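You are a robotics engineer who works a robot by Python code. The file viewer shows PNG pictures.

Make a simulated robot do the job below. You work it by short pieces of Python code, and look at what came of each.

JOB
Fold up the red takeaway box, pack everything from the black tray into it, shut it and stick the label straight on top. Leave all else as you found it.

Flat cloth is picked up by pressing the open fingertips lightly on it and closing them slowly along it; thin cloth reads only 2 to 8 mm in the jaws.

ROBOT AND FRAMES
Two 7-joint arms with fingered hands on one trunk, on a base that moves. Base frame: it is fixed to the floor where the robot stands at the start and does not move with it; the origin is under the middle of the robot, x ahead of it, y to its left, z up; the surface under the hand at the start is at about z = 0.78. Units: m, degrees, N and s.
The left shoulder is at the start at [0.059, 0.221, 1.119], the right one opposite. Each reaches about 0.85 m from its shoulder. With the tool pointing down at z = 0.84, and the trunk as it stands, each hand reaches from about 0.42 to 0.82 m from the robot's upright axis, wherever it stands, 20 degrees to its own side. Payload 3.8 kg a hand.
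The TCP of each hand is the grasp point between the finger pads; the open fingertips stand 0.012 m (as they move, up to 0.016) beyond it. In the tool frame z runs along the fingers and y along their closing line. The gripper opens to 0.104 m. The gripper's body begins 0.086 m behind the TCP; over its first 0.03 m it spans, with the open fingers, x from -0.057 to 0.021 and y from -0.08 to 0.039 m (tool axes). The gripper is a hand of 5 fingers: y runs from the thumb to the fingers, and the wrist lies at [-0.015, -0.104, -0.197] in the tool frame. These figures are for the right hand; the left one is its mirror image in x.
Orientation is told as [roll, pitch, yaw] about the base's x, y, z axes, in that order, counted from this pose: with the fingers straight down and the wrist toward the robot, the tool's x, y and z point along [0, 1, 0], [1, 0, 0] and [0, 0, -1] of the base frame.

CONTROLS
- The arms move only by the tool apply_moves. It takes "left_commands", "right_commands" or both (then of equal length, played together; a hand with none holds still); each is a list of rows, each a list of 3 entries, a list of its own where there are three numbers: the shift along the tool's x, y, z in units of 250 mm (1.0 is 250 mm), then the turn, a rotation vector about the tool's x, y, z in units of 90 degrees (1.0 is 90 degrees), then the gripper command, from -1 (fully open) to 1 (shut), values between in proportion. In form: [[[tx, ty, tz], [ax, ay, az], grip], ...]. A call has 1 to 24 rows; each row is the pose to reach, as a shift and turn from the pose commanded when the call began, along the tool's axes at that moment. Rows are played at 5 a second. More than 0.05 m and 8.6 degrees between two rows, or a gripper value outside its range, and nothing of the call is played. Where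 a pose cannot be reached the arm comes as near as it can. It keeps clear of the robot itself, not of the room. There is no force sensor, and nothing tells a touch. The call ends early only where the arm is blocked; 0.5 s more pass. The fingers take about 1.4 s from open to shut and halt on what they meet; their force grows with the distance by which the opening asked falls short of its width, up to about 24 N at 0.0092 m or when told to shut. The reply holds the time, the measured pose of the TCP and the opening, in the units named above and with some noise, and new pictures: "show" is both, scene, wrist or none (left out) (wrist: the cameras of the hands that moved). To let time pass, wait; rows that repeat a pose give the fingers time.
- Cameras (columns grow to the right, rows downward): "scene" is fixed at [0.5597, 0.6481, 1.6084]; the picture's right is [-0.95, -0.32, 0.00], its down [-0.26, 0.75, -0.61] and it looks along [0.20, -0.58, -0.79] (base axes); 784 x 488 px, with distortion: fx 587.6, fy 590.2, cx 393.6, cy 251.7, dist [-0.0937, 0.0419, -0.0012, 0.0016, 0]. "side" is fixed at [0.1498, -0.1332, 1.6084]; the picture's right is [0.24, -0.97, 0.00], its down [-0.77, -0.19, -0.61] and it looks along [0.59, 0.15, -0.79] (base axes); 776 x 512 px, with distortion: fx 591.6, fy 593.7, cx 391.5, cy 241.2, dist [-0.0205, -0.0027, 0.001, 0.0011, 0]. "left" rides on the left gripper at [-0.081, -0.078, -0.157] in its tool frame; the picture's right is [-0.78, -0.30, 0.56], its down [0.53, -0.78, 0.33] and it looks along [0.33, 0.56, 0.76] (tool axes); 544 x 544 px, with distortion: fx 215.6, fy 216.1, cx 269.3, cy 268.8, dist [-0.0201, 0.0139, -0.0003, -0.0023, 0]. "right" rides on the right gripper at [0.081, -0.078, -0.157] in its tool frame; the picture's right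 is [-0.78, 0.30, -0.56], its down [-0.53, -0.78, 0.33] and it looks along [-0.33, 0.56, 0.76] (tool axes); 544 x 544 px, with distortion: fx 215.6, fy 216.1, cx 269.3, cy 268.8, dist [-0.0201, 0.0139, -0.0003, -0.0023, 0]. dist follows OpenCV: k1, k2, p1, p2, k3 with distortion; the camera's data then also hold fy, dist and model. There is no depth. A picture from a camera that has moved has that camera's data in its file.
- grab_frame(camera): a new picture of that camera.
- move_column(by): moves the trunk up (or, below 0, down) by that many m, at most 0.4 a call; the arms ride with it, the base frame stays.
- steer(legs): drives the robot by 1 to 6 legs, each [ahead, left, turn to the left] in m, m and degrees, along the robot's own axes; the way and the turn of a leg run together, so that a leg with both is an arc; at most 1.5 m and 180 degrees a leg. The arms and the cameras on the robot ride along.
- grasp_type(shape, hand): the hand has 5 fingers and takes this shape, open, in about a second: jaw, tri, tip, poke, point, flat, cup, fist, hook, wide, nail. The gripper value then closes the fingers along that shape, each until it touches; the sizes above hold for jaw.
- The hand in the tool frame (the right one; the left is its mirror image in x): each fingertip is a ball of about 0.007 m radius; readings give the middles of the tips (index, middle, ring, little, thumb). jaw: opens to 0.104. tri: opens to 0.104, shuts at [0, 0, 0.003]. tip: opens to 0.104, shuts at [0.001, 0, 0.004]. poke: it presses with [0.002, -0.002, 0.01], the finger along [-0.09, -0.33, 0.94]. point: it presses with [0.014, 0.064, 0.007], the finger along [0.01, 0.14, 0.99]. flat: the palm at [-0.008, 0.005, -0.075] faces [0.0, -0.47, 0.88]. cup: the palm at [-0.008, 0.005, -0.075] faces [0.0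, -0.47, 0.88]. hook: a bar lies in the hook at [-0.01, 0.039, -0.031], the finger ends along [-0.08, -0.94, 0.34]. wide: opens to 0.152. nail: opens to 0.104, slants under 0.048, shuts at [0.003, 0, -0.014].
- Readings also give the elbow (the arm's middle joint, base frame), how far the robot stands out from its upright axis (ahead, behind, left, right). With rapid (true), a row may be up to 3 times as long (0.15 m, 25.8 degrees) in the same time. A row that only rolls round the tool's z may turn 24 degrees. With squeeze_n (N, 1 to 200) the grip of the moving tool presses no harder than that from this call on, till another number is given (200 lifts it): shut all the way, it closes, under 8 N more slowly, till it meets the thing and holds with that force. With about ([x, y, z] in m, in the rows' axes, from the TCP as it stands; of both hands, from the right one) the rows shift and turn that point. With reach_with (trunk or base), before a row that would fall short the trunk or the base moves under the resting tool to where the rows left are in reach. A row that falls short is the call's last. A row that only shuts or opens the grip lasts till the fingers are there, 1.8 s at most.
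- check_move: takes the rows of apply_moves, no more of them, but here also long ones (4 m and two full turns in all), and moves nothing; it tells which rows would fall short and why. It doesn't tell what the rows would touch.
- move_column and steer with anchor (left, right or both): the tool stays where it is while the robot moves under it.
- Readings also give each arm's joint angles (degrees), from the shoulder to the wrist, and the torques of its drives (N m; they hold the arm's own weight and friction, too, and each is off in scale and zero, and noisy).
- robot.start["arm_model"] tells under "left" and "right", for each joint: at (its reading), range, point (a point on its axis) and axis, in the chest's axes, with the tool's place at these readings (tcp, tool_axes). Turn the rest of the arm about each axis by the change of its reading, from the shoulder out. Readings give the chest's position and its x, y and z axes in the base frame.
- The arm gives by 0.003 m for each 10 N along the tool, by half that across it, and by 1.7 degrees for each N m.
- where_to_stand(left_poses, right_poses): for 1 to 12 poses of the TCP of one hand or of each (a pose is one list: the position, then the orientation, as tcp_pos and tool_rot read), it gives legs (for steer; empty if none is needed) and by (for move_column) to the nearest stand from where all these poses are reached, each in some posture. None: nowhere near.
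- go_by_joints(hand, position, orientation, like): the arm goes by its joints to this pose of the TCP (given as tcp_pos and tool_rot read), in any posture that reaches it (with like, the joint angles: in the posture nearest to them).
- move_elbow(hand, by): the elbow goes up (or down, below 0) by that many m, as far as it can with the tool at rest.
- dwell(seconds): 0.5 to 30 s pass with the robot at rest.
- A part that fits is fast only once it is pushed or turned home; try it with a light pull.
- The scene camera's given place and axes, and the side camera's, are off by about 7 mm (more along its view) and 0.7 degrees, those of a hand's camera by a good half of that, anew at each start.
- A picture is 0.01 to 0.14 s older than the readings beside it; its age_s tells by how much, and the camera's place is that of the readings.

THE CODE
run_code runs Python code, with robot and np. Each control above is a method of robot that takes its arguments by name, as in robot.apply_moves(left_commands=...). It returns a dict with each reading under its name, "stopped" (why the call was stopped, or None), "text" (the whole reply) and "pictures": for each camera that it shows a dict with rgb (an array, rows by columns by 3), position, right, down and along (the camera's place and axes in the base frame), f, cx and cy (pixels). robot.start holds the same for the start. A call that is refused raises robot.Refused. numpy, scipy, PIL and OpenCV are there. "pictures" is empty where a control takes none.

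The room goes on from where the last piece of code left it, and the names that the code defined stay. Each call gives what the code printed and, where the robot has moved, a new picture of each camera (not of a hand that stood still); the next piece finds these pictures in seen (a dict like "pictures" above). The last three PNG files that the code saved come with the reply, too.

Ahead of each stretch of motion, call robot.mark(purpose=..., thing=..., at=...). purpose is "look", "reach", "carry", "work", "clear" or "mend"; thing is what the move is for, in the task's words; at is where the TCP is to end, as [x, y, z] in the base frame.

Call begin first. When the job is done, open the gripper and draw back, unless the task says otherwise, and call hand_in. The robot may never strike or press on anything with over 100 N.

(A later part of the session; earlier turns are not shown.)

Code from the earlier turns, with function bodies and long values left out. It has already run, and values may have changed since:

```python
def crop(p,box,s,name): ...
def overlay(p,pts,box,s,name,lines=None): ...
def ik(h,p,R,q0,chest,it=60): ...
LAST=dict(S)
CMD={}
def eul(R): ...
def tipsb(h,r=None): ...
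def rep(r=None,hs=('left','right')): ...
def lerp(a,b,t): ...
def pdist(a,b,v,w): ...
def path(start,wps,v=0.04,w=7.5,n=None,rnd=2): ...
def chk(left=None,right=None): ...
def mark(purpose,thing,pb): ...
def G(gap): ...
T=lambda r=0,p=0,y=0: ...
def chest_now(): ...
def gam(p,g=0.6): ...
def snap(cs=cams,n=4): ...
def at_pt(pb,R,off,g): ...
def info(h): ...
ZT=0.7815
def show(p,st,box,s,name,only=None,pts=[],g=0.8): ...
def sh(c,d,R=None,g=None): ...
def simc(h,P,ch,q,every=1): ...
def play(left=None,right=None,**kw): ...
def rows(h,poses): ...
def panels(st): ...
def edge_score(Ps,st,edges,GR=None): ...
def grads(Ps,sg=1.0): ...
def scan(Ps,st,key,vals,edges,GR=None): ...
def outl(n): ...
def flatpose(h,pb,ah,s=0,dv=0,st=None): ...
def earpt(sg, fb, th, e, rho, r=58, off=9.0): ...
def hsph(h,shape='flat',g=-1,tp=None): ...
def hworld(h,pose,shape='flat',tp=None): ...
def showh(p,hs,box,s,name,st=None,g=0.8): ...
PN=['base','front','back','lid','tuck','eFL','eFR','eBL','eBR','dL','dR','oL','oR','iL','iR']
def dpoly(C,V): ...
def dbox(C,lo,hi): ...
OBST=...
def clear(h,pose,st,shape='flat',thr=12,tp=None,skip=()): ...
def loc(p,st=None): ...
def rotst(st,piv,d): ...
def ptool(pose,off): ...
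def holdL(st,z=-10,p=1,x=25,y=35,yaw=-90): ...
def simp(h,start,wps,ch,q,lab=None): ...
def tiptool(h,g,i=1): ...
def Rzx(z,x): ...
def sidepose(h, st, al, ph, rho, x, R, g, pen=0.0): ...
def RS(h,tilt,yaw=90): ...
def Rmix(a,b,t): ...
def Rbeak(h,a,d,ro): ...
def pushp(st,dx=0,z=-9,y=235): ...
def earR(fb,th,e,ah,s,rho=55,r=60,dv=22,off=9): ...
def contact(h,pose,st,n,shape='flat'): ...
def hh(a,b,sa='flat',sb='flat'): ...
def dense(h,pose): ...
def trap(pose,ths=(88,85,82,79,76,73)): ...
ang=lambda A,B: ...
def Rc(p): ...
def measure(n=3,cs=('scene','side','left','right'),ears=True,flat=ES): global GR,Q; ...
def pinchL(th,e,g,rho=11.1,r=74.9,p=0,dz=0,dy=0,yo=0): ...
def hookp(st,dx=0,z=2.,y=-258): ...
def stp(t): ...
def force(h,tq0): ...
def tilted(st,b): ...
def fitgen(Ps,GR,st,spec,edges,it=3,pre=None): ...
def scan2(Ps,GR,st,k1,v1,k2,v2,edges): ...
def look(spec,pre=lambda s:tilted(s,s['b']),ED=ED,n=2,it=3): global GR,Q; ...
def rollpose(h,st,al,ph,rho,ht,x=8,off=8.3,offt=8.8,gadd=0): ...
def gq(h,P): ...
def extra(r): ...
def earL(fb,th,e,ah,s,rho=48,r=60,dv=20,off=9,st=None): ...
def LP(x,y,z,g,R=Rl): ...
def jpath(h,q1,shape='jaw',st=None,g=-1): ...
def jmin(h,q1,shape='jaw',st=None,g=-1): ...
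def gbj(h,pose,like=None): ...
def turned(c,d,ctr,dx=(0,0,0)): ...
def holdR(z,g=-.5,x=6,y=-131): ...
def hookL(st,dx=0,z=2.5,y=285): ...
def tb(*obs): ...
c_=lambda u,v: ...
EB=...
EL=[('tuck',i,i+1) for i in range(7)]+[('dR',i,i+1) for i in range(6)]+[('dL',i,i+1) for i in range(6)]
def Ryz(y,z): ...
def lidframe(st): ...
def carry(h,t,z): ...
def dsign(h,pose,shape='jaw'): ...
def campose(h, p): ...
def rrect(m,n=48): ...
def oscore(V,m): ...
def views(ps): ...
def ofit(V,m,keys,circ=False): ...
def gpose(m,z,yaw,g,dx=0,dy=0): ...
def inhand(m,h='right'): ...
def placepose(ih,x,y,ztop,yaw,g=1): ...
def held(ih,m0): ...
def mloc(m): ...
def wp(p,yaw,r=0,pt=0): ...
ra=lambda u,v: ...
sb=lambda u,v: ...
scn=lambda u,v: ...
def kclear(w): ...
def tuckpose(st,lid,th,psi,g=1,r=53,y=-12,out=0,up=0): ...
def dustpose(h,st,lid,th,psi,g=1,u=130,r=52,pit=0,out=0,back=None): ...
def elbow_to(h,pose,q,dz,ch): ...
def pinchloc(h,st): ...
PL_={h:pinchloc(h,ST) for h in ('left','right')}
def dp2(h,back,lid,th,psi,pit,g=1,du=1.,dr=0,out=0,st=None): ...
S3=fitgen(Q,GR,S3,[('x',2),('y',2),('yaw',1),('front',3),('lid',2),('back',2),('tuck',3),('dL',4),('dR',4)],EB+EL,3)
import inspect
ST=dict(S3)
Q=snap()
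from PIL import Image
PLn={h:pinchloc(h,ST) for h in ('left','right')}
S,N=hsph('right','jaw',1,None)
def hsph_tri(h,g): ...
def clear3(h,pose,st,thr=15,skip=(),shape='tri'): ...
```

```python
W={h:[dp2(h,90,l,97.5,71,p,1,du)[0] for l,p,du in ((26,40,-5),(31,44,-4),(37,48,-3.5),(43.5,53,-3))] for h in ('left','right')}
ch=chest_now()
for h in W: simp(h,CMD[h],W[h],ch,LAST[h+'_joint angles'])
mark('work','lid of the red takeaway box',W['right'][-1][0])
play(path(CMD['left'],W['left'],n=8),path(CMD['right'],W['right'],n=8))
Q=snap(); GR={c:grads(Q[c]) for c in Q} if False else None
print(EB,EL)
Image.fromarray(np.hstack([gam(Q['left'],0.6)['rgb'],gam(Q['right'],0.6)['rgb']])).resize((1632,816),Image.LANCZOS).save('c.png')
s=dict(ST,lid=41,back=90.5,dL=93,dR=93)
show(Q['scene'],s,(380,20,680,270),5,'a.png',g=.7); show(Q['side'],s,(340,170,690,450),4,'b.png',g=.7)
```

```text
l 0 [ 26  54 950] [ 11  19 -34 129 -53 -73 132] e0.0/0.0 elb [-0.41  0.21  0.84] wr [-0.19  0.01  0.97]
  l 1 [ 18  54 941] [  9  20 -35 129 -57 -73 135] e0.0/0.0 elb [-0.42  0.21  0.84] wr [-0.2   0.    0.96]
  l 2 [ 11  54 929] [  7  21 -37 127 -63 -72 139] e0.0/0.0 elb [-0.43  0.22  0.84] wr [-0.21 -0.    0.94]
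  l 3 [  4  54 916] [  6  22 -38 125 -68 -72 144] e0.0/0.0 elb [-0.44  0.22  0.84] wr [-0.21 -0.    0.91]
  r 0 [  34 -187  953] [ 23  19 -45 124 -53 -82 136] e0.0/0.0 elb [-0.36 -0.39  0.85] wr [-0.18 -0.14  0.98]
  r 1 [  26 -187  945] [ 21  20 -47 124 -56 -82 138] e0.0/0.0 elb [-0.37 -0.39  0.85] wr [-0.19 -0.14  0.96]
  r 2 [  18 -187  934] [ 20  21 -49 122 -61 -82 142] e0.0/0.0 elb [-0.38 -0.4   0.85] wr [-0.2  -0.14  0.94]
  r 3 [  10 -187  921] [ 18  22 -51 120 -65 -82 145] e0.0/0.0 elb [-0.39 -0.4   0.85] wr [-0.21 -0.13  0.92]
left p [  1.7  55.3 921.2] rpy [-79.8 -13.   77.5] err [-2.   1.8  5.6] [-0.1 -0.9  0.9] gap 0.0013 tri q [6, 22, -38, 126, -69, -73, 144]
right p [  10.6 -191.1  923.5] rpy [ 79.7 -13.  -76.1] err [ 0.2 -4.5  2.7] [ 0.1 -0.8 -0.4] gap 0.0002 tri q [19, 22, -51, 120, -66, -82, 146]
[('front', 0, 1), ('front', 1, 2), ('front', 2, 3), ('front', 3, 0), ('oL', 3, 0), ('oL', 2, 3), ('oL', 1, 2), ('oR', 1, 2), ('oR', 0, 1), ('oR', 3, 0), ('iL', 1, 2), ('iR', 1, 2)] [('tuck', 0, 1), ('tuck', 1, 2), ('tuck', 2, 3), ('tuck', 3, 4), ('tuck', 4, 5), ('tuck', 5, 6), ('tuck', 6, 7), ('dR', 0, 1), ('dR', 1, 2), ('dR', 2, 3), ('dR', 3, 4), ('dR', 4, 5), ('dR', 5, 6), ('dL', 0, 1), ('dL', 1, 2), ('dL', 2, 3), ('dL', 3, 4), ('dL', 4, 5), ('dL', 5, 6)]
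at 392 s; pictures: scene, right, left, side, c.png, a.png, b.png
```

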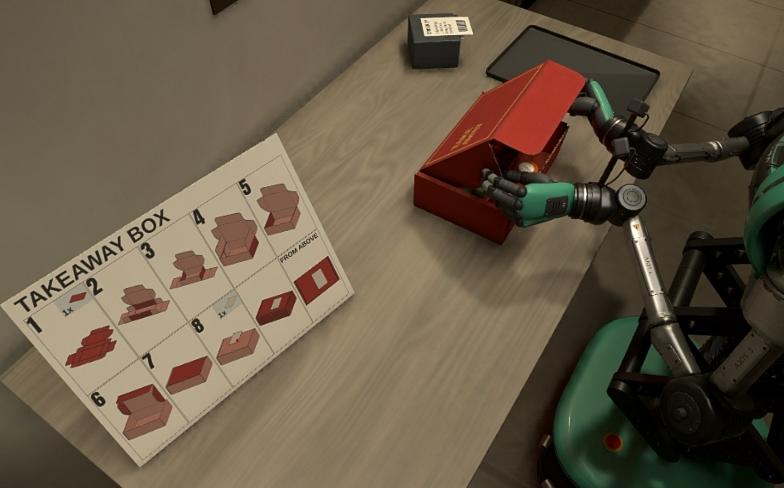

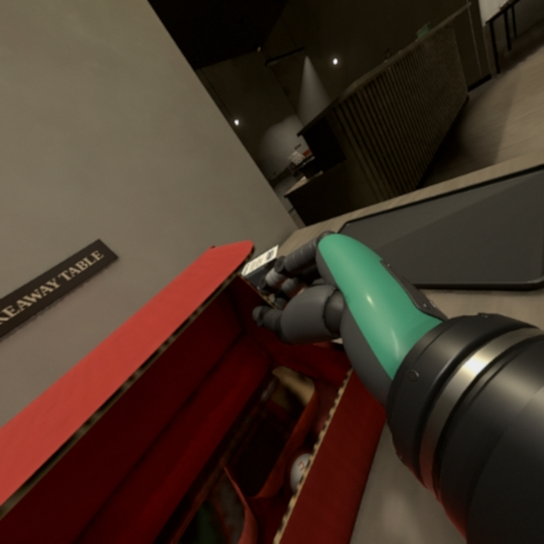

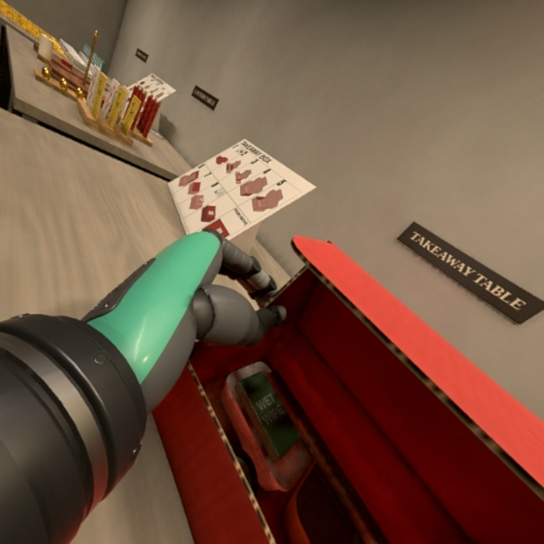

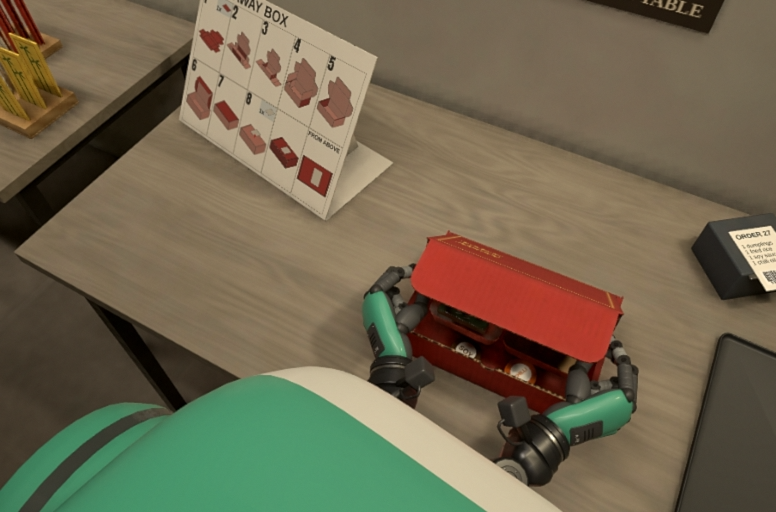

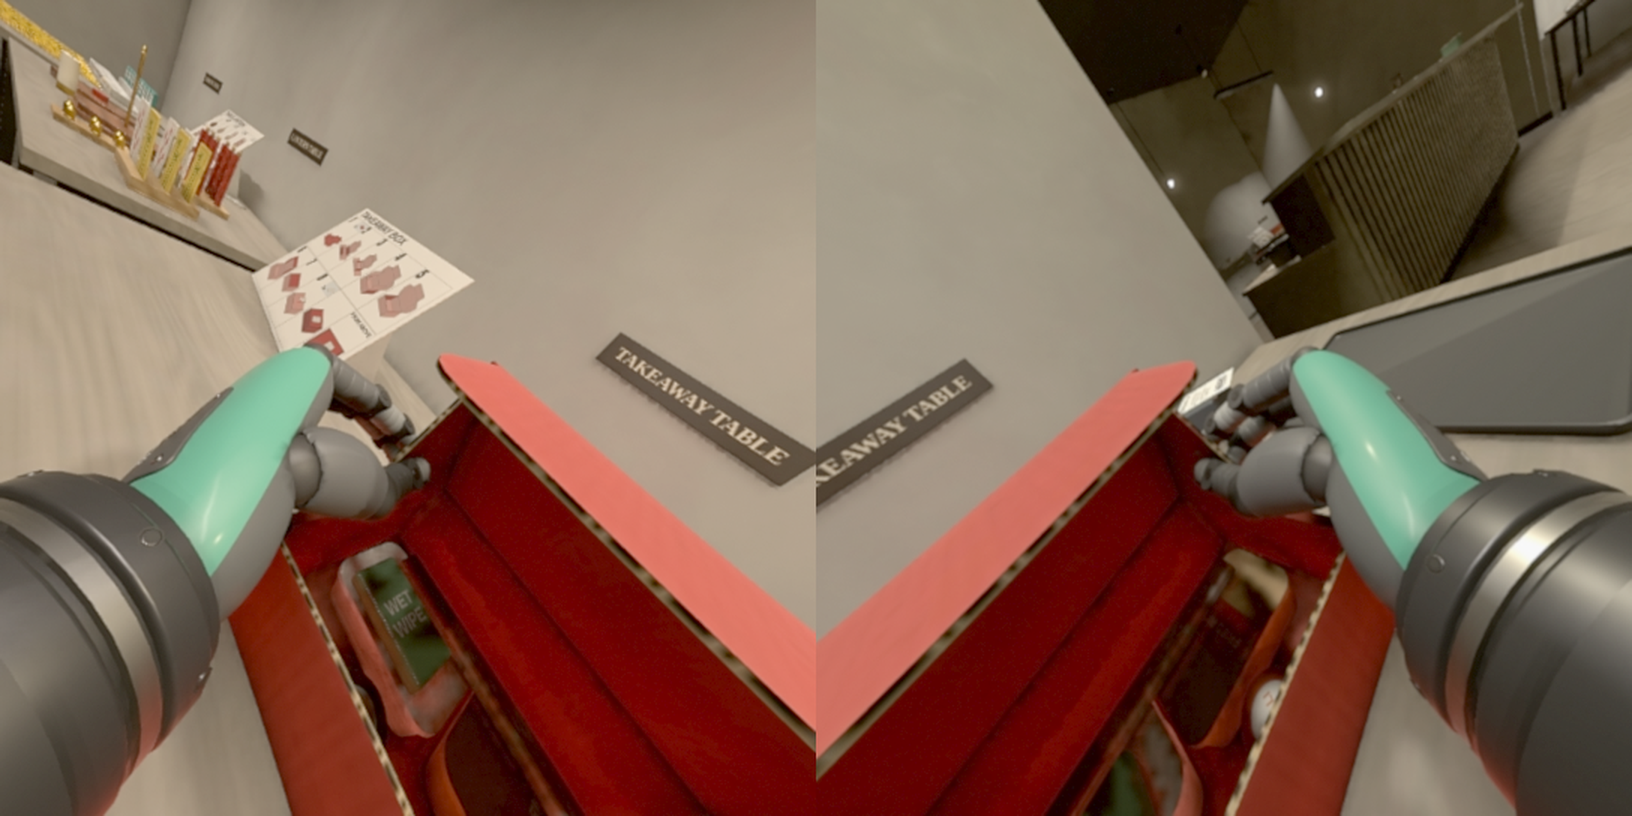

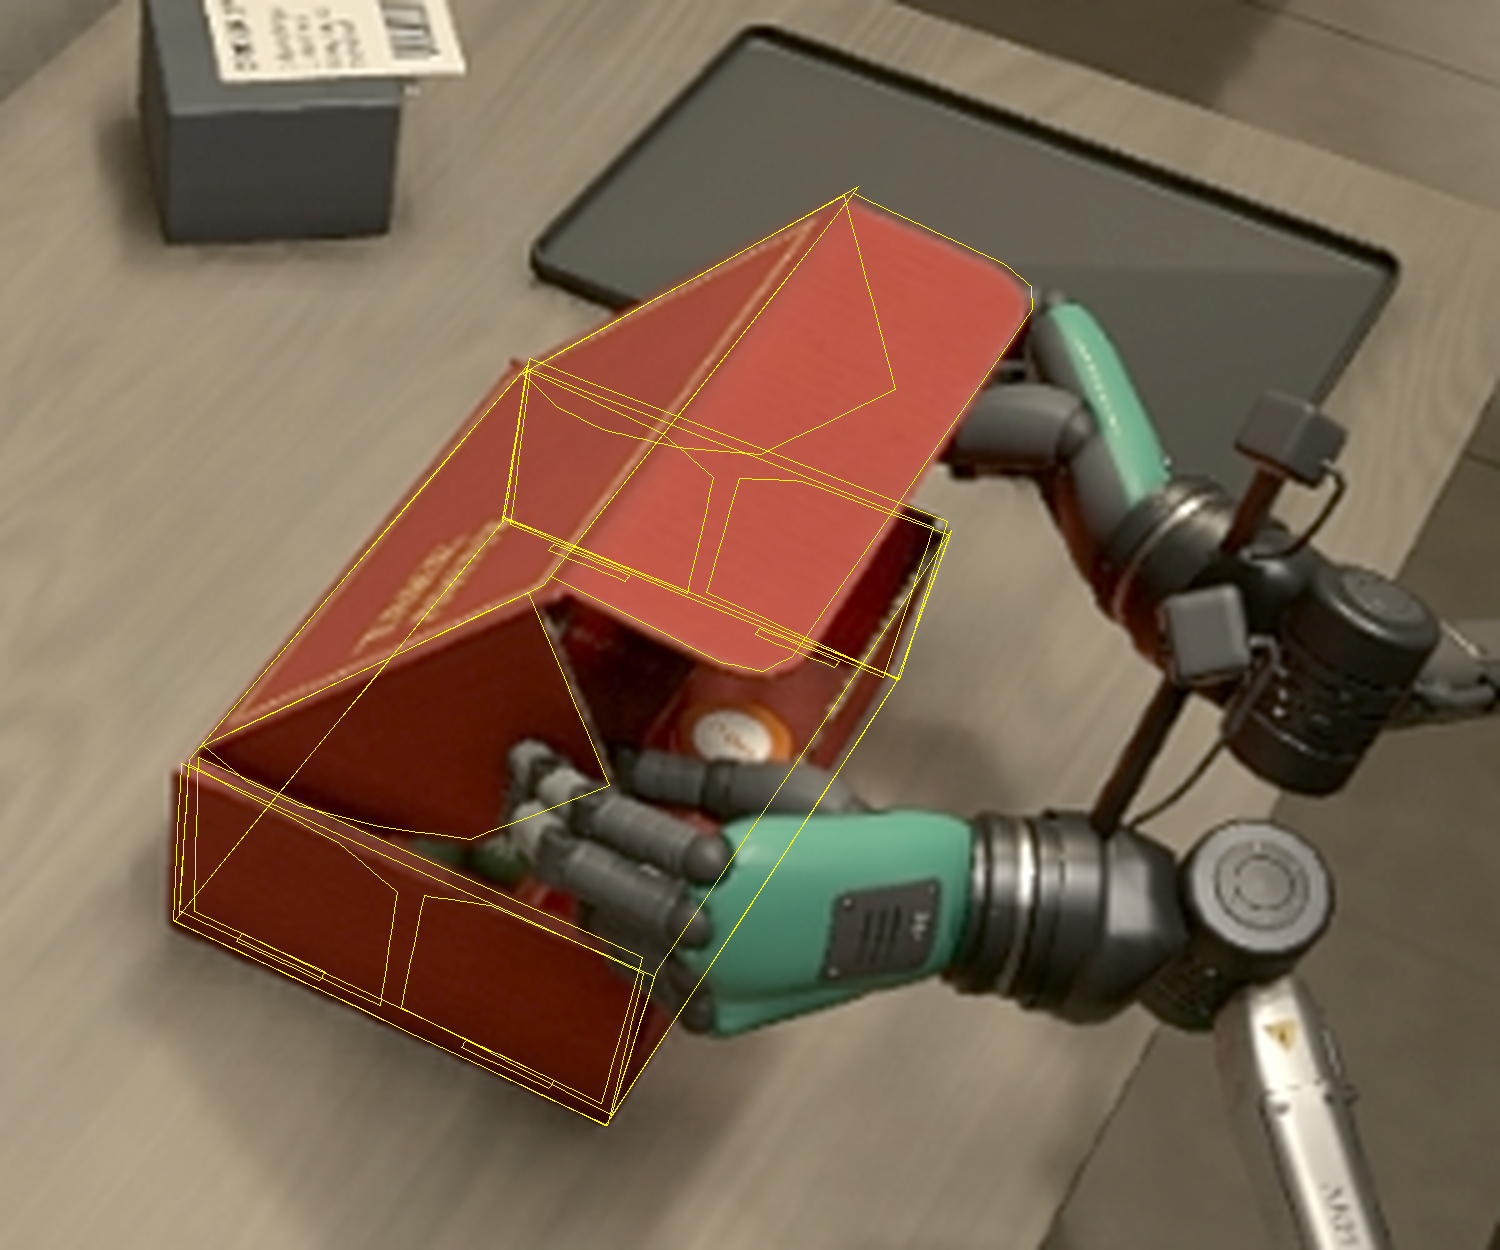

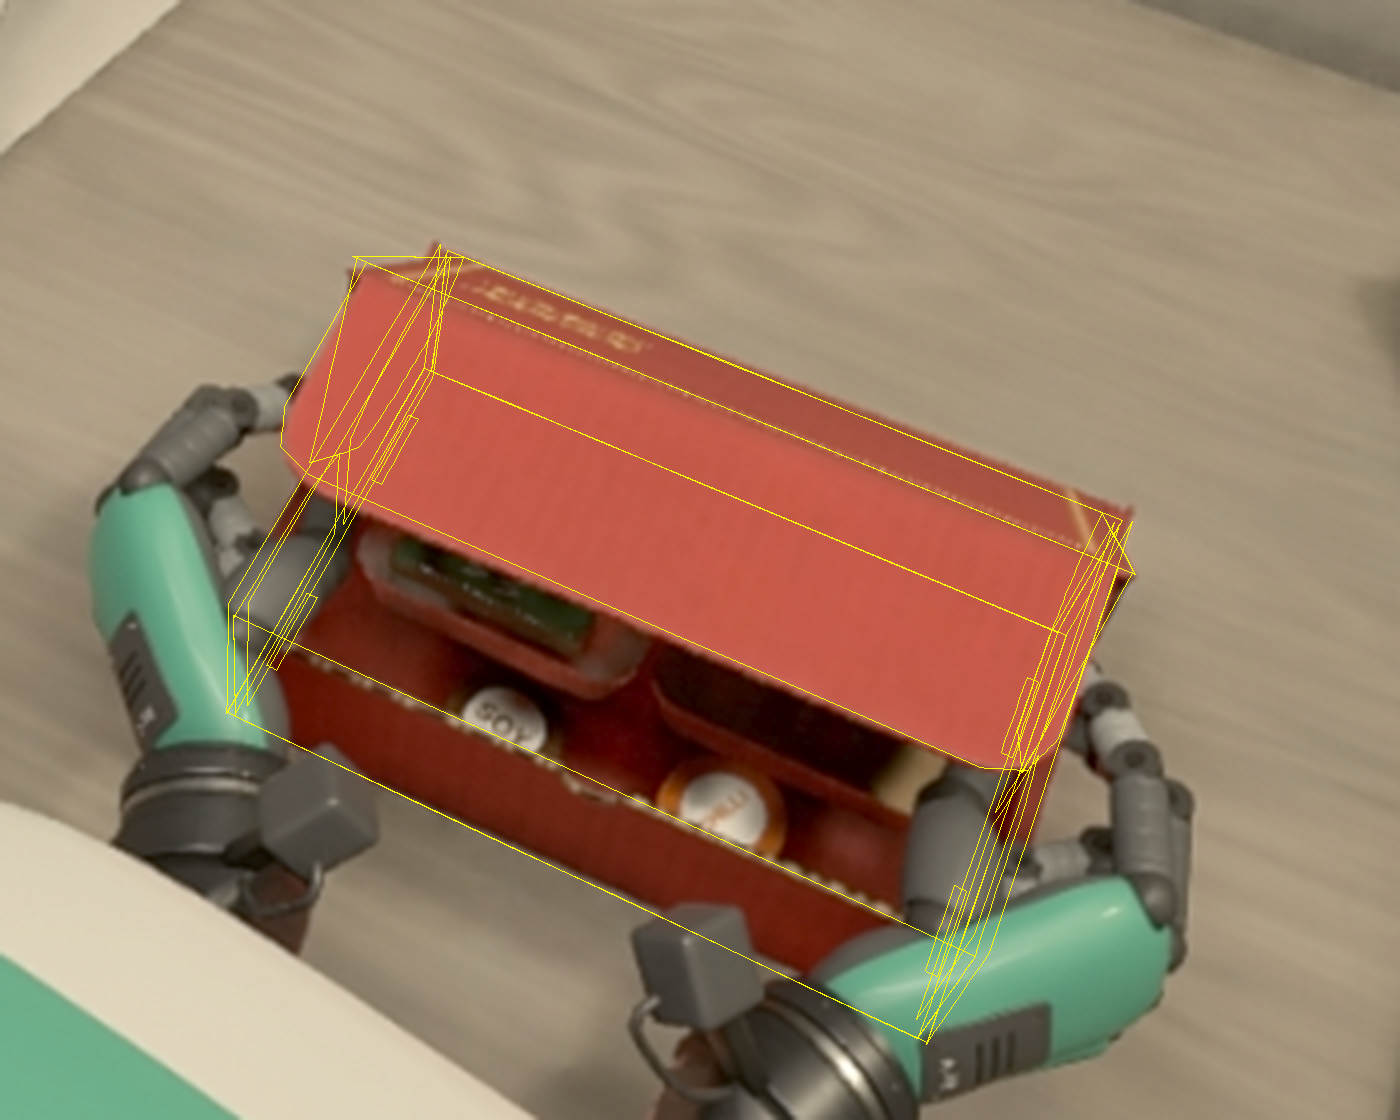

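```python
Q=snap(n=10); GR=grads(Q)
ELD=[('lid',0,1),('lid',2,3),('lid',1,2),('lid',3,0)]
S4=fitgen(Q,GR,dict(ST,lid=42,back=90.5,dL=94,dR=92),[('x',4),('y',4),('yaw',1.5),('lid',3),('tuck',4),('back',2),('front',2),('dL',4),('dR',4)],EB+EL+ELD,3)
a=np.array(crop(gam(Q['right'],0.45),(230,260,380,410),6,'a.png')); b=np.array(crop(gam(Q['left'],0.45),(164,260,314,410),6,'a.png'))
Image.fromarray(np.hstack([b,a])).save('a.png')
a=np.array(show(Q['right'],S4,(230,260,380,410),6,'b.png',g=.45)); b=np.array(show(Q['left'],S4,(164,260,314,410),6,'b.png',g=.45))
Image.fromarray(np.hstack([b,a])).save('b.png')
crop(gam(Q['scene'],0.5),(405,130,525,230),10,'c.png')
print({h:pinchloc(h,S4) for h in ('left','right')})
```

```text
{'x': 43.9, 'y': -66.0, 'yaw': 1.0, 'lid': 42.0, 'tuck': 52.1, 'back': 90.5, 'front': 87.9, 'dL': 93.1, 'dR': 87.3}
{'left': {'u': np.float64(128.12435133062343), 'r': np.float64(56.484291449352156), 'th': np.float64(94.93941273523929), 'off': array([0.     , 0.0005 , 0.00215])}, 'right': {'u': np.float64(126.27899594320043), 'r': np.float64(51.643033729150055), 'th': np.float64(94.47841288638963), 'off': array([ 0.00005 , -0.001025,  0.002875])}}
at 392 s; pictures: a.png, b.png, c.png
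```

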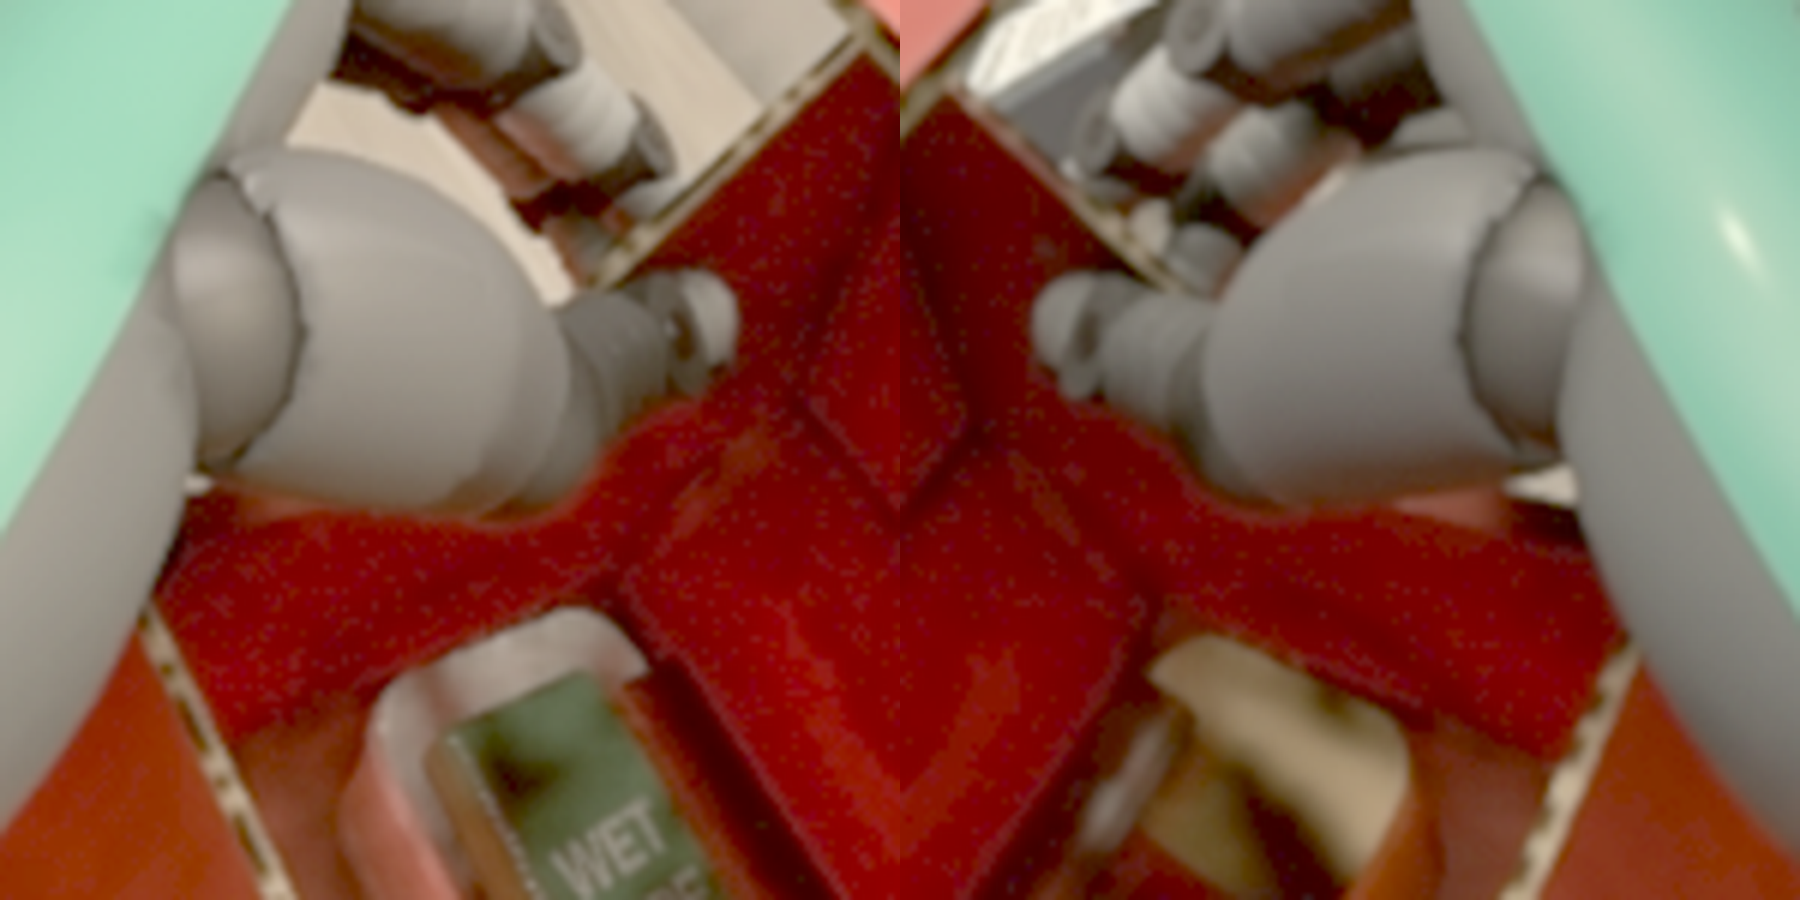

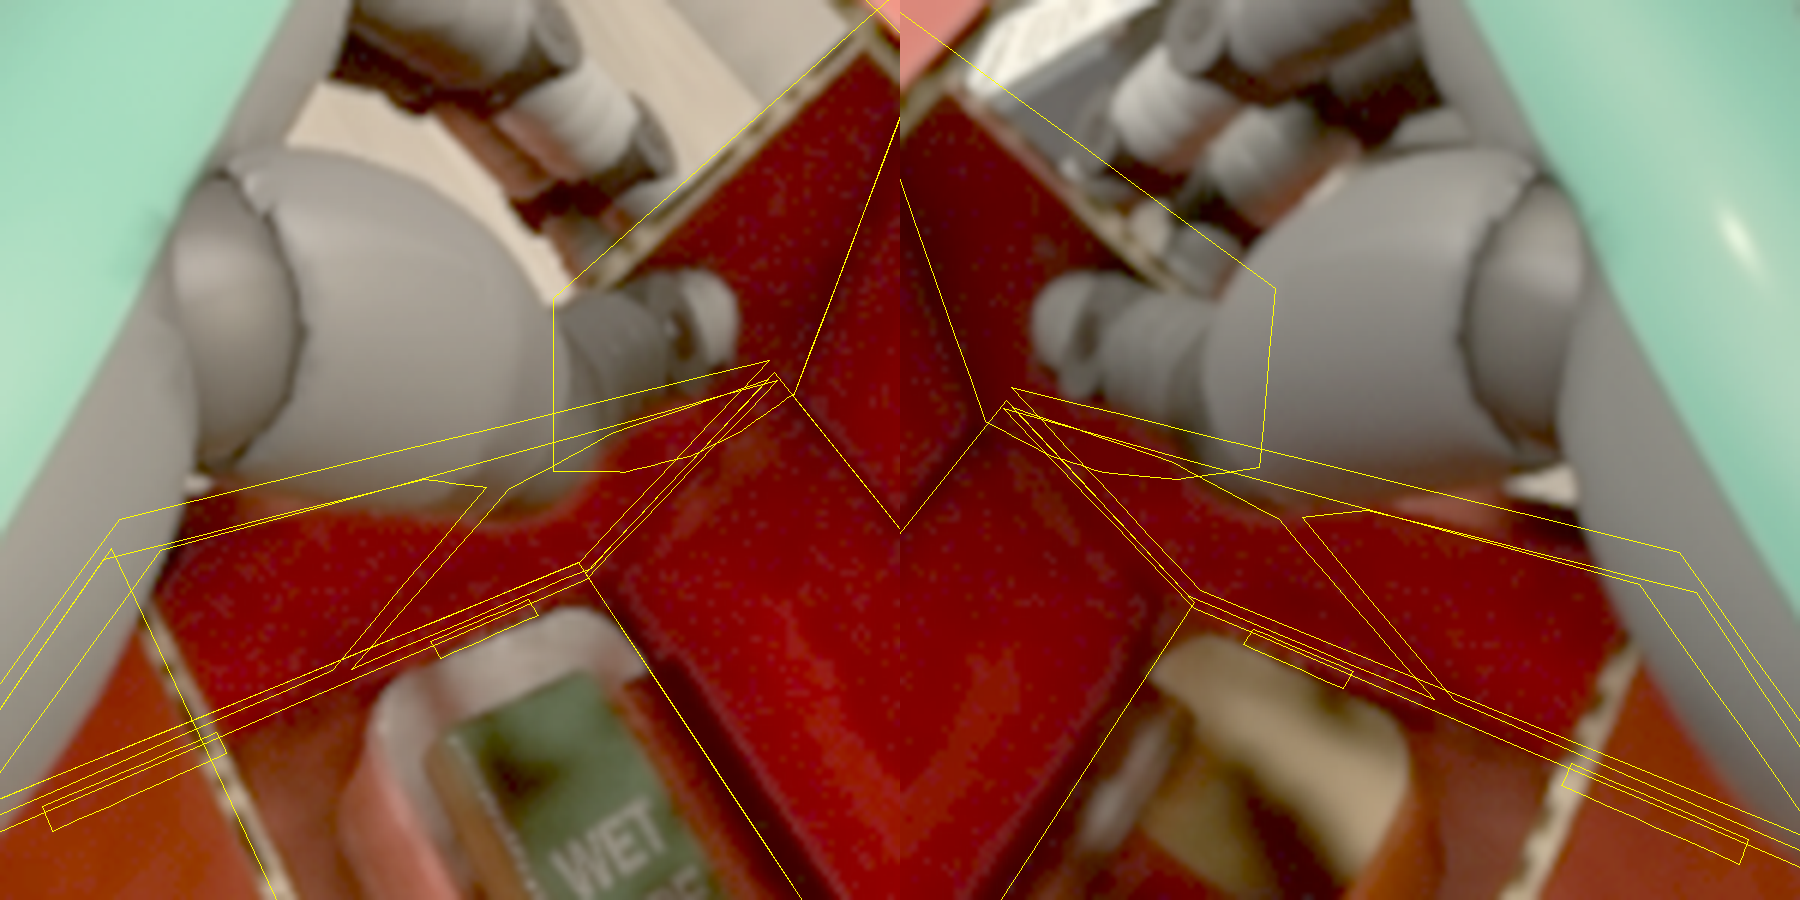

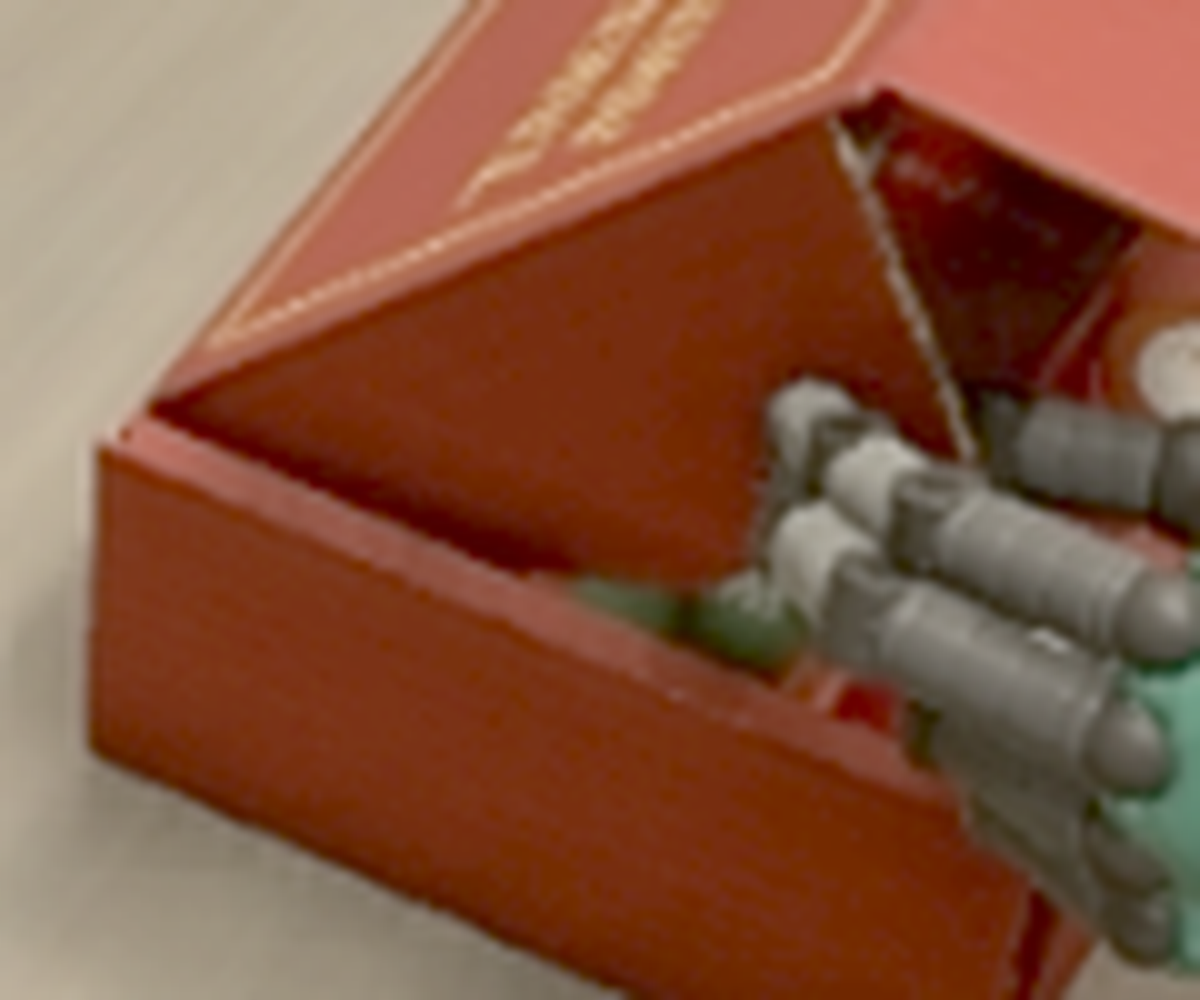

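```python
ST=dict(S4,dR=93,dL=94)
for h in ('left','right'): print([j['range'] for j in robot.start['arm_model'][h]['joints']] if 'joints' in robot.start['arm_model'][h] else robot.start['arm_model'][h])
def tipball(h):
    sg=-1 if h=='left' else 1
    return np.array([[sg*5.3,7.3,4],[-sg*9,6.5,4],[0,-6.5,3.5]])/1000
def touch(h,R,P,n,gap=0,g=1,rad=.0078):
    B=tipball(h)@R.T; c=B.mean(0); low=(B@n).min()-c@n
    return (P+n*(.00125+rad-low+gap/1000)-c,R,g)
def lidpt(st,u,y):
    o,eu,ey,en=lidframe(st); return o+(eu*u+ey*y)/1000,-en
def tuckpt(st,r,y):
    o,eu,ey,en=lidframe(st); t=np.radians(st['tuck']); d=eu*np.cos(t)+en*np.sin(t)
    return o+(eu*179+ey*y+d*r)/1000,-(en*np.cos(t)-eu*np.sin(t))
ch=chest_now(); qR=np.array(LAST['right_joint angles']); qL=np.array(LAST['left_joint angles'])
print('A')
for rpy in ((0,0,0),(0,10,0),(0,0,30),(0,0,45),(0,-10,45),(15,-10,45),(0,-15,60),(15,-15,60),(0,-20,75),(15,-20,75),(15,-20,90)):
    R=T(*rpy); out=[]
    q=qR.copy(); cur=CMD['right']
    for L in (42,65,90):
        s=dict(ST,lid=L,tuck=52 if L==42 else 110 if L==65 else 90); p=touch('right',R,*lidpt(s,108,-25))
        for pp in path(cur,[p],v=.03,w=6): q,e,pts=ik('right',np.array(pp[0]),pp[1],q,ch)
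        cur=p; out.append('%s e%.0f %s'%(np.round(q).astype(int),e*1000,clear3('right',p,s,12,skip=('dL','dR'))))
    print(rpy,*out,sep='\n    ')
```

```text
{'at': [68.51, 23.99, -44.17, 114.21, 34.28, -110.43, 52.89], 'range': [[-66.0, 170.0], [-23.0, 147.0], [-147.0, 147.0], [2.0, 144.0], [-164.0, 164.0], [-115.0, 115.0], [-172.0, 172.0]], 'point': [[0.0397, 0.1522, 0.0002], [0.0397, 0.2212, 0.0002], [0.1142, 0.2568, -0.0291], [0.3035, 0.3211, -0.0808], [0.3466, 0.2459, -0.0146], [0.376, 0.0793, 0.1306], [0.4161, 0.0793, 0.0931]], 'axis': [[0.0, -1.0, 0.0001], [0.3662, 0.0001, 0.9305], [-0.8501, -0.4066, 0.3346], [0.0163, -0.6554, -0.7551], [-0.1314, 0.7473, -0.6514], [-0.5448, -0.6034, -0.5823], [-0.7303, 0.0, 0.6831]], 'slides': [False, False, False, False, False, False, False], 'tcp': [0.5128, 0.0642, -0.0457], 'tool_axes': [[-0.0001, 1.0, -0.0001], [0.9851, 0.0001, 0.1721], [0.1721, -0.0001, -0.9851]]}
{'at': [28.46, 117.26, -20.61, 134.12, 81.56, -43.28, 47.22], 'range': [[-66.0, 170.0], [-23.0, 147.0], [-147.0, 147.0], [2.0, 144.0], [-164.0, 164.0], [-115.0, 115.0], [-172.0, 172.0]], 'point': [[0.0397, -0.152, 0.0002], [0.0397, -0.221, 0.0002], [0.0206, -0.2989, 0.0355], [0.0047, -0.4854, 0.1229], [0.1092, -0.4548, 0.1184], [0.2988, -0.3426, 0.0833], [0.3389, -0.3426, 0.0457]], 'axis': [[0.0, -1.0, 0.0001], [-0.879, 0.0, -0.4768], [-0.2184, -0.8889, 0.4026], [-0.0872, 0.4287, 0.8992], [0.8498, 0.5031, -0.1574], [0.5014, -0.6793, 0.5358], [0.7301, -0.0001, -0.6833]], 'slides': [False, False, False, False, False, False, False], 'tcp': [0.4356, -0.3276, -0.093], 'tool_axes': [[0.0002, 1.0, 0.0], [0.9851, -0.0002, 0.1718], [0.1718, 0.0, -0.9851]]}
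A
(0, 0, 0)
    [  67    9  -46   95   21 -103   47] e0 {'lid': 'thumb -0'}
    [  61   12  -48  103   19 -103   51] e0 {'lid': 'thumb 0'}
    [ 55  14 -51 105  16 -99  53] e0 {'lid': 'index 1'}
(0, 10, 0)
    [  72    6  -44   85   28 -106   45] e0 {'lid': 'thumb -0'}
    [  65    9  -46   94   27 -107   48] e0 {'lid': 'thumb 0'}
    [  59   11  -48   97   24 -104   50] e0 {'lid': 'index 1'}
(0, 0, 30)
    [ 78  24 -58  95  52 -81  29] e0 {'lid': 'thumb -0'}
    [ 73  28 -59 103  49 -80  33] e0 {'lid': 'thumb 0'}
    [ 68  30 -62 106  44 -76  35] e0 {'lid': 'middle 1'}
(0, 0, 45)
    [ 86  29 -67  92  69 -70  14] e0 {'lid': 'thumb -0'}
    [ 82  33 -69 100  65 -68  19] e0 {'lid': 'thumb 0'}
    [ 77  35 -71 103  60 -64  21] e0 {'lid': 'middle 1'}
(0, -10, 45)
    [ 87  37 -72 100  68 -56  18] e0 {'lid': 'thumb -0'}
    [ 83  40 -74 107  62 -54  24] e0 {'lid': 'thumb 0'}
    [ 78  42 -77 110  55 -50  27] e0 {'lid': 'thumb 1'}
(15, -10, 45)
    [ 93  39 -81  92  94 -47   7] e0 {'lid': 'thumb -0'}
    [ 90  43 -83 100  89 -43  12] e0 {'lid': 'thumb 0'}
    [ 86  44 -86 102  83 -38  14] e0 {'lid': 'middle 0'}
(0, -15, 60)
    [ 110   40 -103   96  106  -32  -11] e0 {'lid': 'thumb -0'}
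    [ 110   43 -108  103   98  -26   -4] e0 {'lid': 'thumb 0'}
    [ 108   43 -113  105   89  -20    3] e0 {'lid': 'thumb 0'}
(15, -15, 60)
    [ 133   22 -144   83   19   34  108] e0 {'lid': 'thumb -0'}
    [ 132   26 -143   92   19   28  103] e0 {'lid': 'thumb 0'}
    [ 126   28 -141   94   19   23   98] e0 {'lid': 'thumb 0'}
(0, -20, 75)
    [ 125   31 -129   87   -3   31  102] e0 {'lid': 'thumb -0'}
    [ 124   35 -130   95   -4   25  100] e0 {'lid': 'thumb 0'}
    [ 118   37 -129   97   -5   20   95] e0 {'lid': 'thumb 0'}
(15, -20, 75)
    [ 104   32 -102   70  -27   54  121] e0 {'lid': 'thumb 0'}
    [ 102   36 -103   80  -28   47  121] e0 {'lid': 'thumb 0'}
    [  98   38 -104   82  -29   44  117] e0 {'lid': 'thumb 0'}
(15, -20, 90)
    [ 84  18 -59  50 -61  84 121] e0 {'lid': 'thumb 0'}
    [ 78  24 -60  63 -62  79 123] e0 {'lid': 'thumb 0'}
    [ 72  25 -61  66 -63  76 120] e0 {'lid': 'thumb 0'}
at 392 s; pictures: none, as the robot has not moved
```

```python
print('chest',ch[0], LAST.get('stands_out'), [k for k in LAST.keys()])
def Rdir(down,yaw,roll,h):
    # z axis: 'down' deg below horizontal, heading yaw; roll 0 = palm down (thumb under), 90 = palm inward
    d=np.radians(down); a=np.radians(yaw); z=np.array([np.cos(d)*np.cos(a),np.cos(d)*np.sin(a),-np.sin(d)])
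    up=np.array([np.sin(d)*np.cos(a),np.sin(d)*np.sin(a),np.cos(d)]); lf=np.array([-np.sin(a),np.cos(a),0]); r=np.radians(roll)
    return Ryz(up*np.cos(r)+(1 if h=='left' else -1)*lf*np.sin(r),z)
for dn,yw,rl in ((40,0,0),(40,-20,0),(40,-20,30),(45,-15,45),(40,0,45),(40,0,70),(40,10,90),(45,-10,70),(50,-20,20)):
    R=Rdir(dn,yw,rl,'left'); out=[]
    q=qL.copy(); cur=CMD['left']
    for L,Tk in ((50,52),(56,85),(62,112),(70,105)):
        s=dict(ST,lid=L,tuck=Tk); p=touch('left',R,*tuckpt(s,50 if L<70 else 42,35))
        for pp in path(cur,[p],v=.03,w=6): q,e,pts=ik('left',np.array(pp[0]),pp[1],q,ch)
        a=touch('right',T(0,0,25),*lidpt(s,108,-25))
        cur=p; out.append('%s e%.0f %s wr %s hh %d'%(np.round(q).astype(int),e*1000,clear3('left',p,s,12,skip=('dL','dR','eFL')),np.round(pts[5],2),hh(p,a,'jaw','jaw')))
    print((dn,yw,rl),np.round(eul(R)),*out,sep='\n    ')
```

```text
chest [-0.4859783  -0.09066721  1.1277    ] None ['stopped', 'text', 'time', 'left_tcp_pos', 'left_tool_rot', 'left_finger_gap', 'left_shape', 'left_fingertips', 'left_joint angles', 'left_joint torques', 'left_elbow', 'right_tcp_pos', 'right_tool_rot', 'right_finger_gap', 'right_shape', 'right_fingertips', 'right_joint angles', 'right_joint torques', 'right_elbow', "left joints allow a turn about the tool's z of", "right joints allow a turn about the tool's z of", 'trunk travel left (down, up)', 'robot x, y, heading', 'stands out', 'chest position', 'chest axes', 'pictures']
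(40, 0, 0)
    [  0. -50.   0.]
    [ 11  16 -48 141 -55 -70  46] e18 {'tuck': 'thumb -0'} wr [-0.27 -0.04  1.02] hh 50
    [  3  22 -45 140 -56 -61  54] e0 {'tuck': 'middle 1'} wr [-0.28 -0.02  0.98] hh 80
    [  3  23 -44 135 -58 -58  60] e0 {'lid': 'middle 5', 'tuck': 'middle 1'} wr [-0.26 -0.02  0.95] hh 72
    [  0  24 -45 134 -62 -57  64] e0 {'front': 'thumb 5', 'lid': 'middle 4', 'tuck': 'middle 1'} wr [-0.27 -0.02  0.93] hh 73
(40, -20, 0)
    [  0. -50. -20.]
    [ 40  56 -62 141 -35 -54  83] e43 {'tuck': 'thumb -0'} wr [-0.23  0.05  0.99] hh 53
    [ 45  60 -75 141 -42 -58  91] e18 {'tuck': 'middle 0'} wr [-0.25  0.05  0.96] hh 84
    [ 45  60 -77 139 -42 -57  92] e0 {'lid': 'middle 4', 'tuck': 'middle -0'} wr [-0.25  0.06  0.95] hh 77
    [ 43  60 -78 138 -47 -57  94] e0 {'front': 'thumb 6', 'lid': 'middle 3', 'tuck': 'middle -0'} wr [-0.26  0.06  0.93] hh 78
(40, -20, 30)
    [-31. -42.  22.]
    [  6  12 -42 141 -51 -64  64] e30 {'tuck': 'thumb -0'} wr [-0.26 -0.03  1.02] hh 55
    [ -4  17 -38 141 -51 -53  69] e10 {'tuck': 'middle 0'} wr [-0.27 -0.01  0.98] hh 85
    [ -5  19 -35 138 -50 -50  72] e0 {'lid': 'middle 4', 'tuck': 'middle 0'} wr [-0.26  0.    0.95] hh 81
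    [ -8  19 -35 137 -54 -47  76] e0 {'front': 'thumb 6', 'lid': 'middle 0', 'tuck': 'middle 0'} wr [-0.27  0.    0.94] hh 81
(45, -15, 45)
    [-35. -30.  40.]
    [ 16   8 -48 141 -51 -90  70] e7 {'tuck': 'thumb 0'} wr [-0.26 -0.05  1.06] hh 53
    [  9  14 -47 140 -52 -82  78] e0 {'tuck': 'middle 1'} wr [-0.27 -0.04  1.01] hh 79
    [  8  16 -46 135 -52 -78  84] e0 {'lid': 'index 8', 'tuck': 'index 1'} wr [-0.26 -0.04  0.98] hh 82
    [  6  18 -47 135 -54 -77  87] e0 {'front': 'middle 8', 'lid': 'middle 5', 'tuck': 'index 1'} wr [-0.26 -0.04  0.97] hh 82
(40, 0, 45)
    [-40. -33.  57.]
    [ 18   3 -54 133 -69 -96  79] e0 {'tuck': 'thumb 0'} wr [-0.26 -0.1   1.04] hh 57
    [ 14   8 -55 130 -69 -93  89] e0 {'tuck': 'index 1'} wr [-0.26 -0.1   0.99] hh 84
    [ 13  10 -54 125 -68 -91  94] e0 {'tuck': 'index 1'} wr [-0.25 -0.1   0.96] hh 82
    [ 11  11 -55 125 -70 -90  97] e0 {'front': 'thumb 7', 'tuck': 'index 1'} wr [-0.26 -0.1   0.95] hh 83
(40, 0, 70)
    [-48. -15.  77.]
    [  19   -9  -51  127  -74 -106   93] e0 {'tuck': 'middle -0'} wr [-0.24 -0.13  1.07] hh 61
    [  14   -4  -51  124  -73 -103  102] e0 {'tuck': 'index 1'} wr [-0.24 -0.13  1.02] hh 66
    [  13   -2  -50  120  -71 -100  108] e0 {'tuck': 'index 0'} wr [-0.23 -0.13  0.99] hh 64
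    [  11   -1  -51  120  -71 -100  110] e0 {'front': 'middle 6', 'tuck': 'index 0'} wr [-0.24 -0.13  0.97] hh 65
(40, 10, 90)
    [-50.   0. 100.]
    [  18  -20  -47  118  -82 -112  112] e17 {'tuck': 'middle -0'} wr [-0.21 -0.15  1.08] hh 25
    [  15  -20  -45  113  -81 -112  118] e1 {'tuck': 'thumb 1'} wr [-0.2  -0.17  1.05] hh 24
    [  14  -19  -43  109  -78 -109  124] e0 {'tuck': 'index 0'} wr [-0.18 -0.17  1.02] hh 21
    [  12  -17  -44  109  -78 -109  126] e0 {'front': 'middle 5', 'tuck': 'index 0'} wr [-0.19 -0.17  1.  ] hh 22
(45, -10, 70)
    [-43. -14.  66.]
    [  20   -5  -49  133  -62 -106   85] e0 {'tuck': 'middle -0'} wr [-0.25 -0.1   1.09] hh 57
    [  15    0  -50  131  -61 -101   94] e0 {'tuck': 'index 1'} wr [-0.25 -0.1   1.04] hh 68
    [ 13   2 -48 127 -60 -97  99] e0 {'tuck': 'index 1'} wr [-0.24 -0.1   1.01] hh 65
    [ 11   4 -49 127 -60 -97 102] e0 {'front': 'middle 7', 'tuck': 'index 1'} wr [-0.24 -0.1   0.99] hh 66
(50, -20, 20)
    [-16. -37.   5.]
    [  6  -5 -34 141 -34 -70  27] e38 {'tuck': 'thumb 0'} wr [-0.24 -0.02  1.07] hh 42
    [ -5   2 -31 141 -33 -55  33] e23 {'tuck': 'middle 0'} wr [-0.25 -0.    1.01] hh 71
    [ -7   8 -28 141 -28 -51  36] e0 {'lid': 'middle -4', 'tuck': 'middle -6'} wr [-0.25  0.02  0.99] hh 73
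    [-11   9 -28 140 -30 -47  38] e0 {'front': 'thumb 8', 'lid': 'middle -6', 'tuck': 'middle -6'} wr [-0.26  0.02  0.97] hh 74
at 392 s; pictures: none, as the robot has not moved
```

```python
def scanpath(h,P,st,other=None,shape='tri',skip=(),thr=15,q=None,sts=None,every=1):
    q=np.array(LAST[h+'_joint angles'] if q is None else q,float); ch=chest_now()
    for i,p in enumerate(P):
        q,e,pts=ik(h,np.array(p[0]),p[1],q,ch)
        o=other[min(i,len(other)-1)] if isinstance(other,list) else other
        d=(hh(p,o,'jaw','jaw') if h=='left' else hh(o,p,'jaw','jaw')) if o is not None else None
        if i%every==0 or i==len(P)-1: print(i,np.round(p[0]*1000).astype(int),np.round(q).astype(int),'e%.0f'%(e*1000),'hh',d,clear3(h,p,sts[min(i,len(sts)-1)] if sts else st,thr,skip=skip,shape=shape))
    return q
RA=T(0,0,25); p0,Rr,_=CMD['right']; g24=G(.024)
def Apose(L,gap=0,u=108,y=-25,st=None,R=None): return touch('right',RA if R is None else R,*lidpt(dict(st or ST,lid=L),u,y),gap)
m=lambda *a: np.array(a)/1000
c0=(m(10.6,-191,923),Rr,g24)
WR=[(m(-32,-196,928),Rr,g24),(m(-62,-232,955),Rmix(Rr,RA,.15),g24),(m(-45,-250,1015),Rmix(Rr,RA,.45),1),(m(20,-175,1050),Rmix(Rr,RA,.8),1),sh(Apose(42,25),[0.005,0,0.02]) if False else (Apose(42,25)[0]+m(0,0,25),RA,1),Apose(42,6)]
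PR=path(c0,WR,v=.035,w=7.5); scanpath('right',PR,ST,CMD['left'],skip=('eFR',),thr=20)
```

```text
0 [ -22 -196  928] [ 15  25 -52 127 -67 -85 144] e0 hh 53 {'dR': 'thumb 7'}
1 [ -45 -211  939] [ 12  33 -51 136 -62 -83 138] e0 hh 91 {}
2 [ -54 -224  951] [ 13  40 -50 141 -57 -83 134] e8 hh 127 {}
3 [ -57 -232  963] [ 22  47 -56 141 -51 -85 135] e28 hh 155 {}
4 [ -56 -238  976] [ 43  56 -72 141 -41 -89 139] e46 hh 170 {}
5 [ -53 -242  988] [  80   61 -102  141  -26  -90  148] e59 hh 184 {}
6 [ -48 -243 1000] [ 129   63 -135  141    1  -67  151] e64 hh 194 {}
7 [ -41 -240 1010] [ 149   65 -144  141   21  -53  136] e53 hh 200 {}
8 [ -33 -233 1019] [ 155   65 -144  141   31  -50  126] e37 hh 204 {}
9 [ -23 -224 1027] [ 158   62 -144  141   36  -49  120] e18 hh 205 {}
10 [ -11 -211 1033] [ 160   59 -143  140   40  -47  115] e0 hh 204 {}
11 [   1 -197 1038] [ 161   51 -143  134   51  -41  107] e0 hh 203 {}
12 [  15 -180 1040] [ 161   43 -142  127   63  -35   96] e0 hh 200 {}
13 [  31 -162 1038] [ 160   35 -142  119   77  -30   83] e0 hh 196 {}
14 [  49 -139 1029] [ 155   28 -140  110   91  -30   67] e0 hh 188 {}
15 [  67 -116 1014] [ 148   22 -135  101  100  -33   54] e0 hh 179 {}
16 [ 82 -94 994] [ 141   18 -132   93  105  -36   44] e0 hh 158 {}
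17 [ 75 -90 962] [ 140   16 -135   94  101  -33   48] e0 hh 139 {'lid': 'thumb 6'}
at 392 s; pictures: none, as the robot has not moved
```

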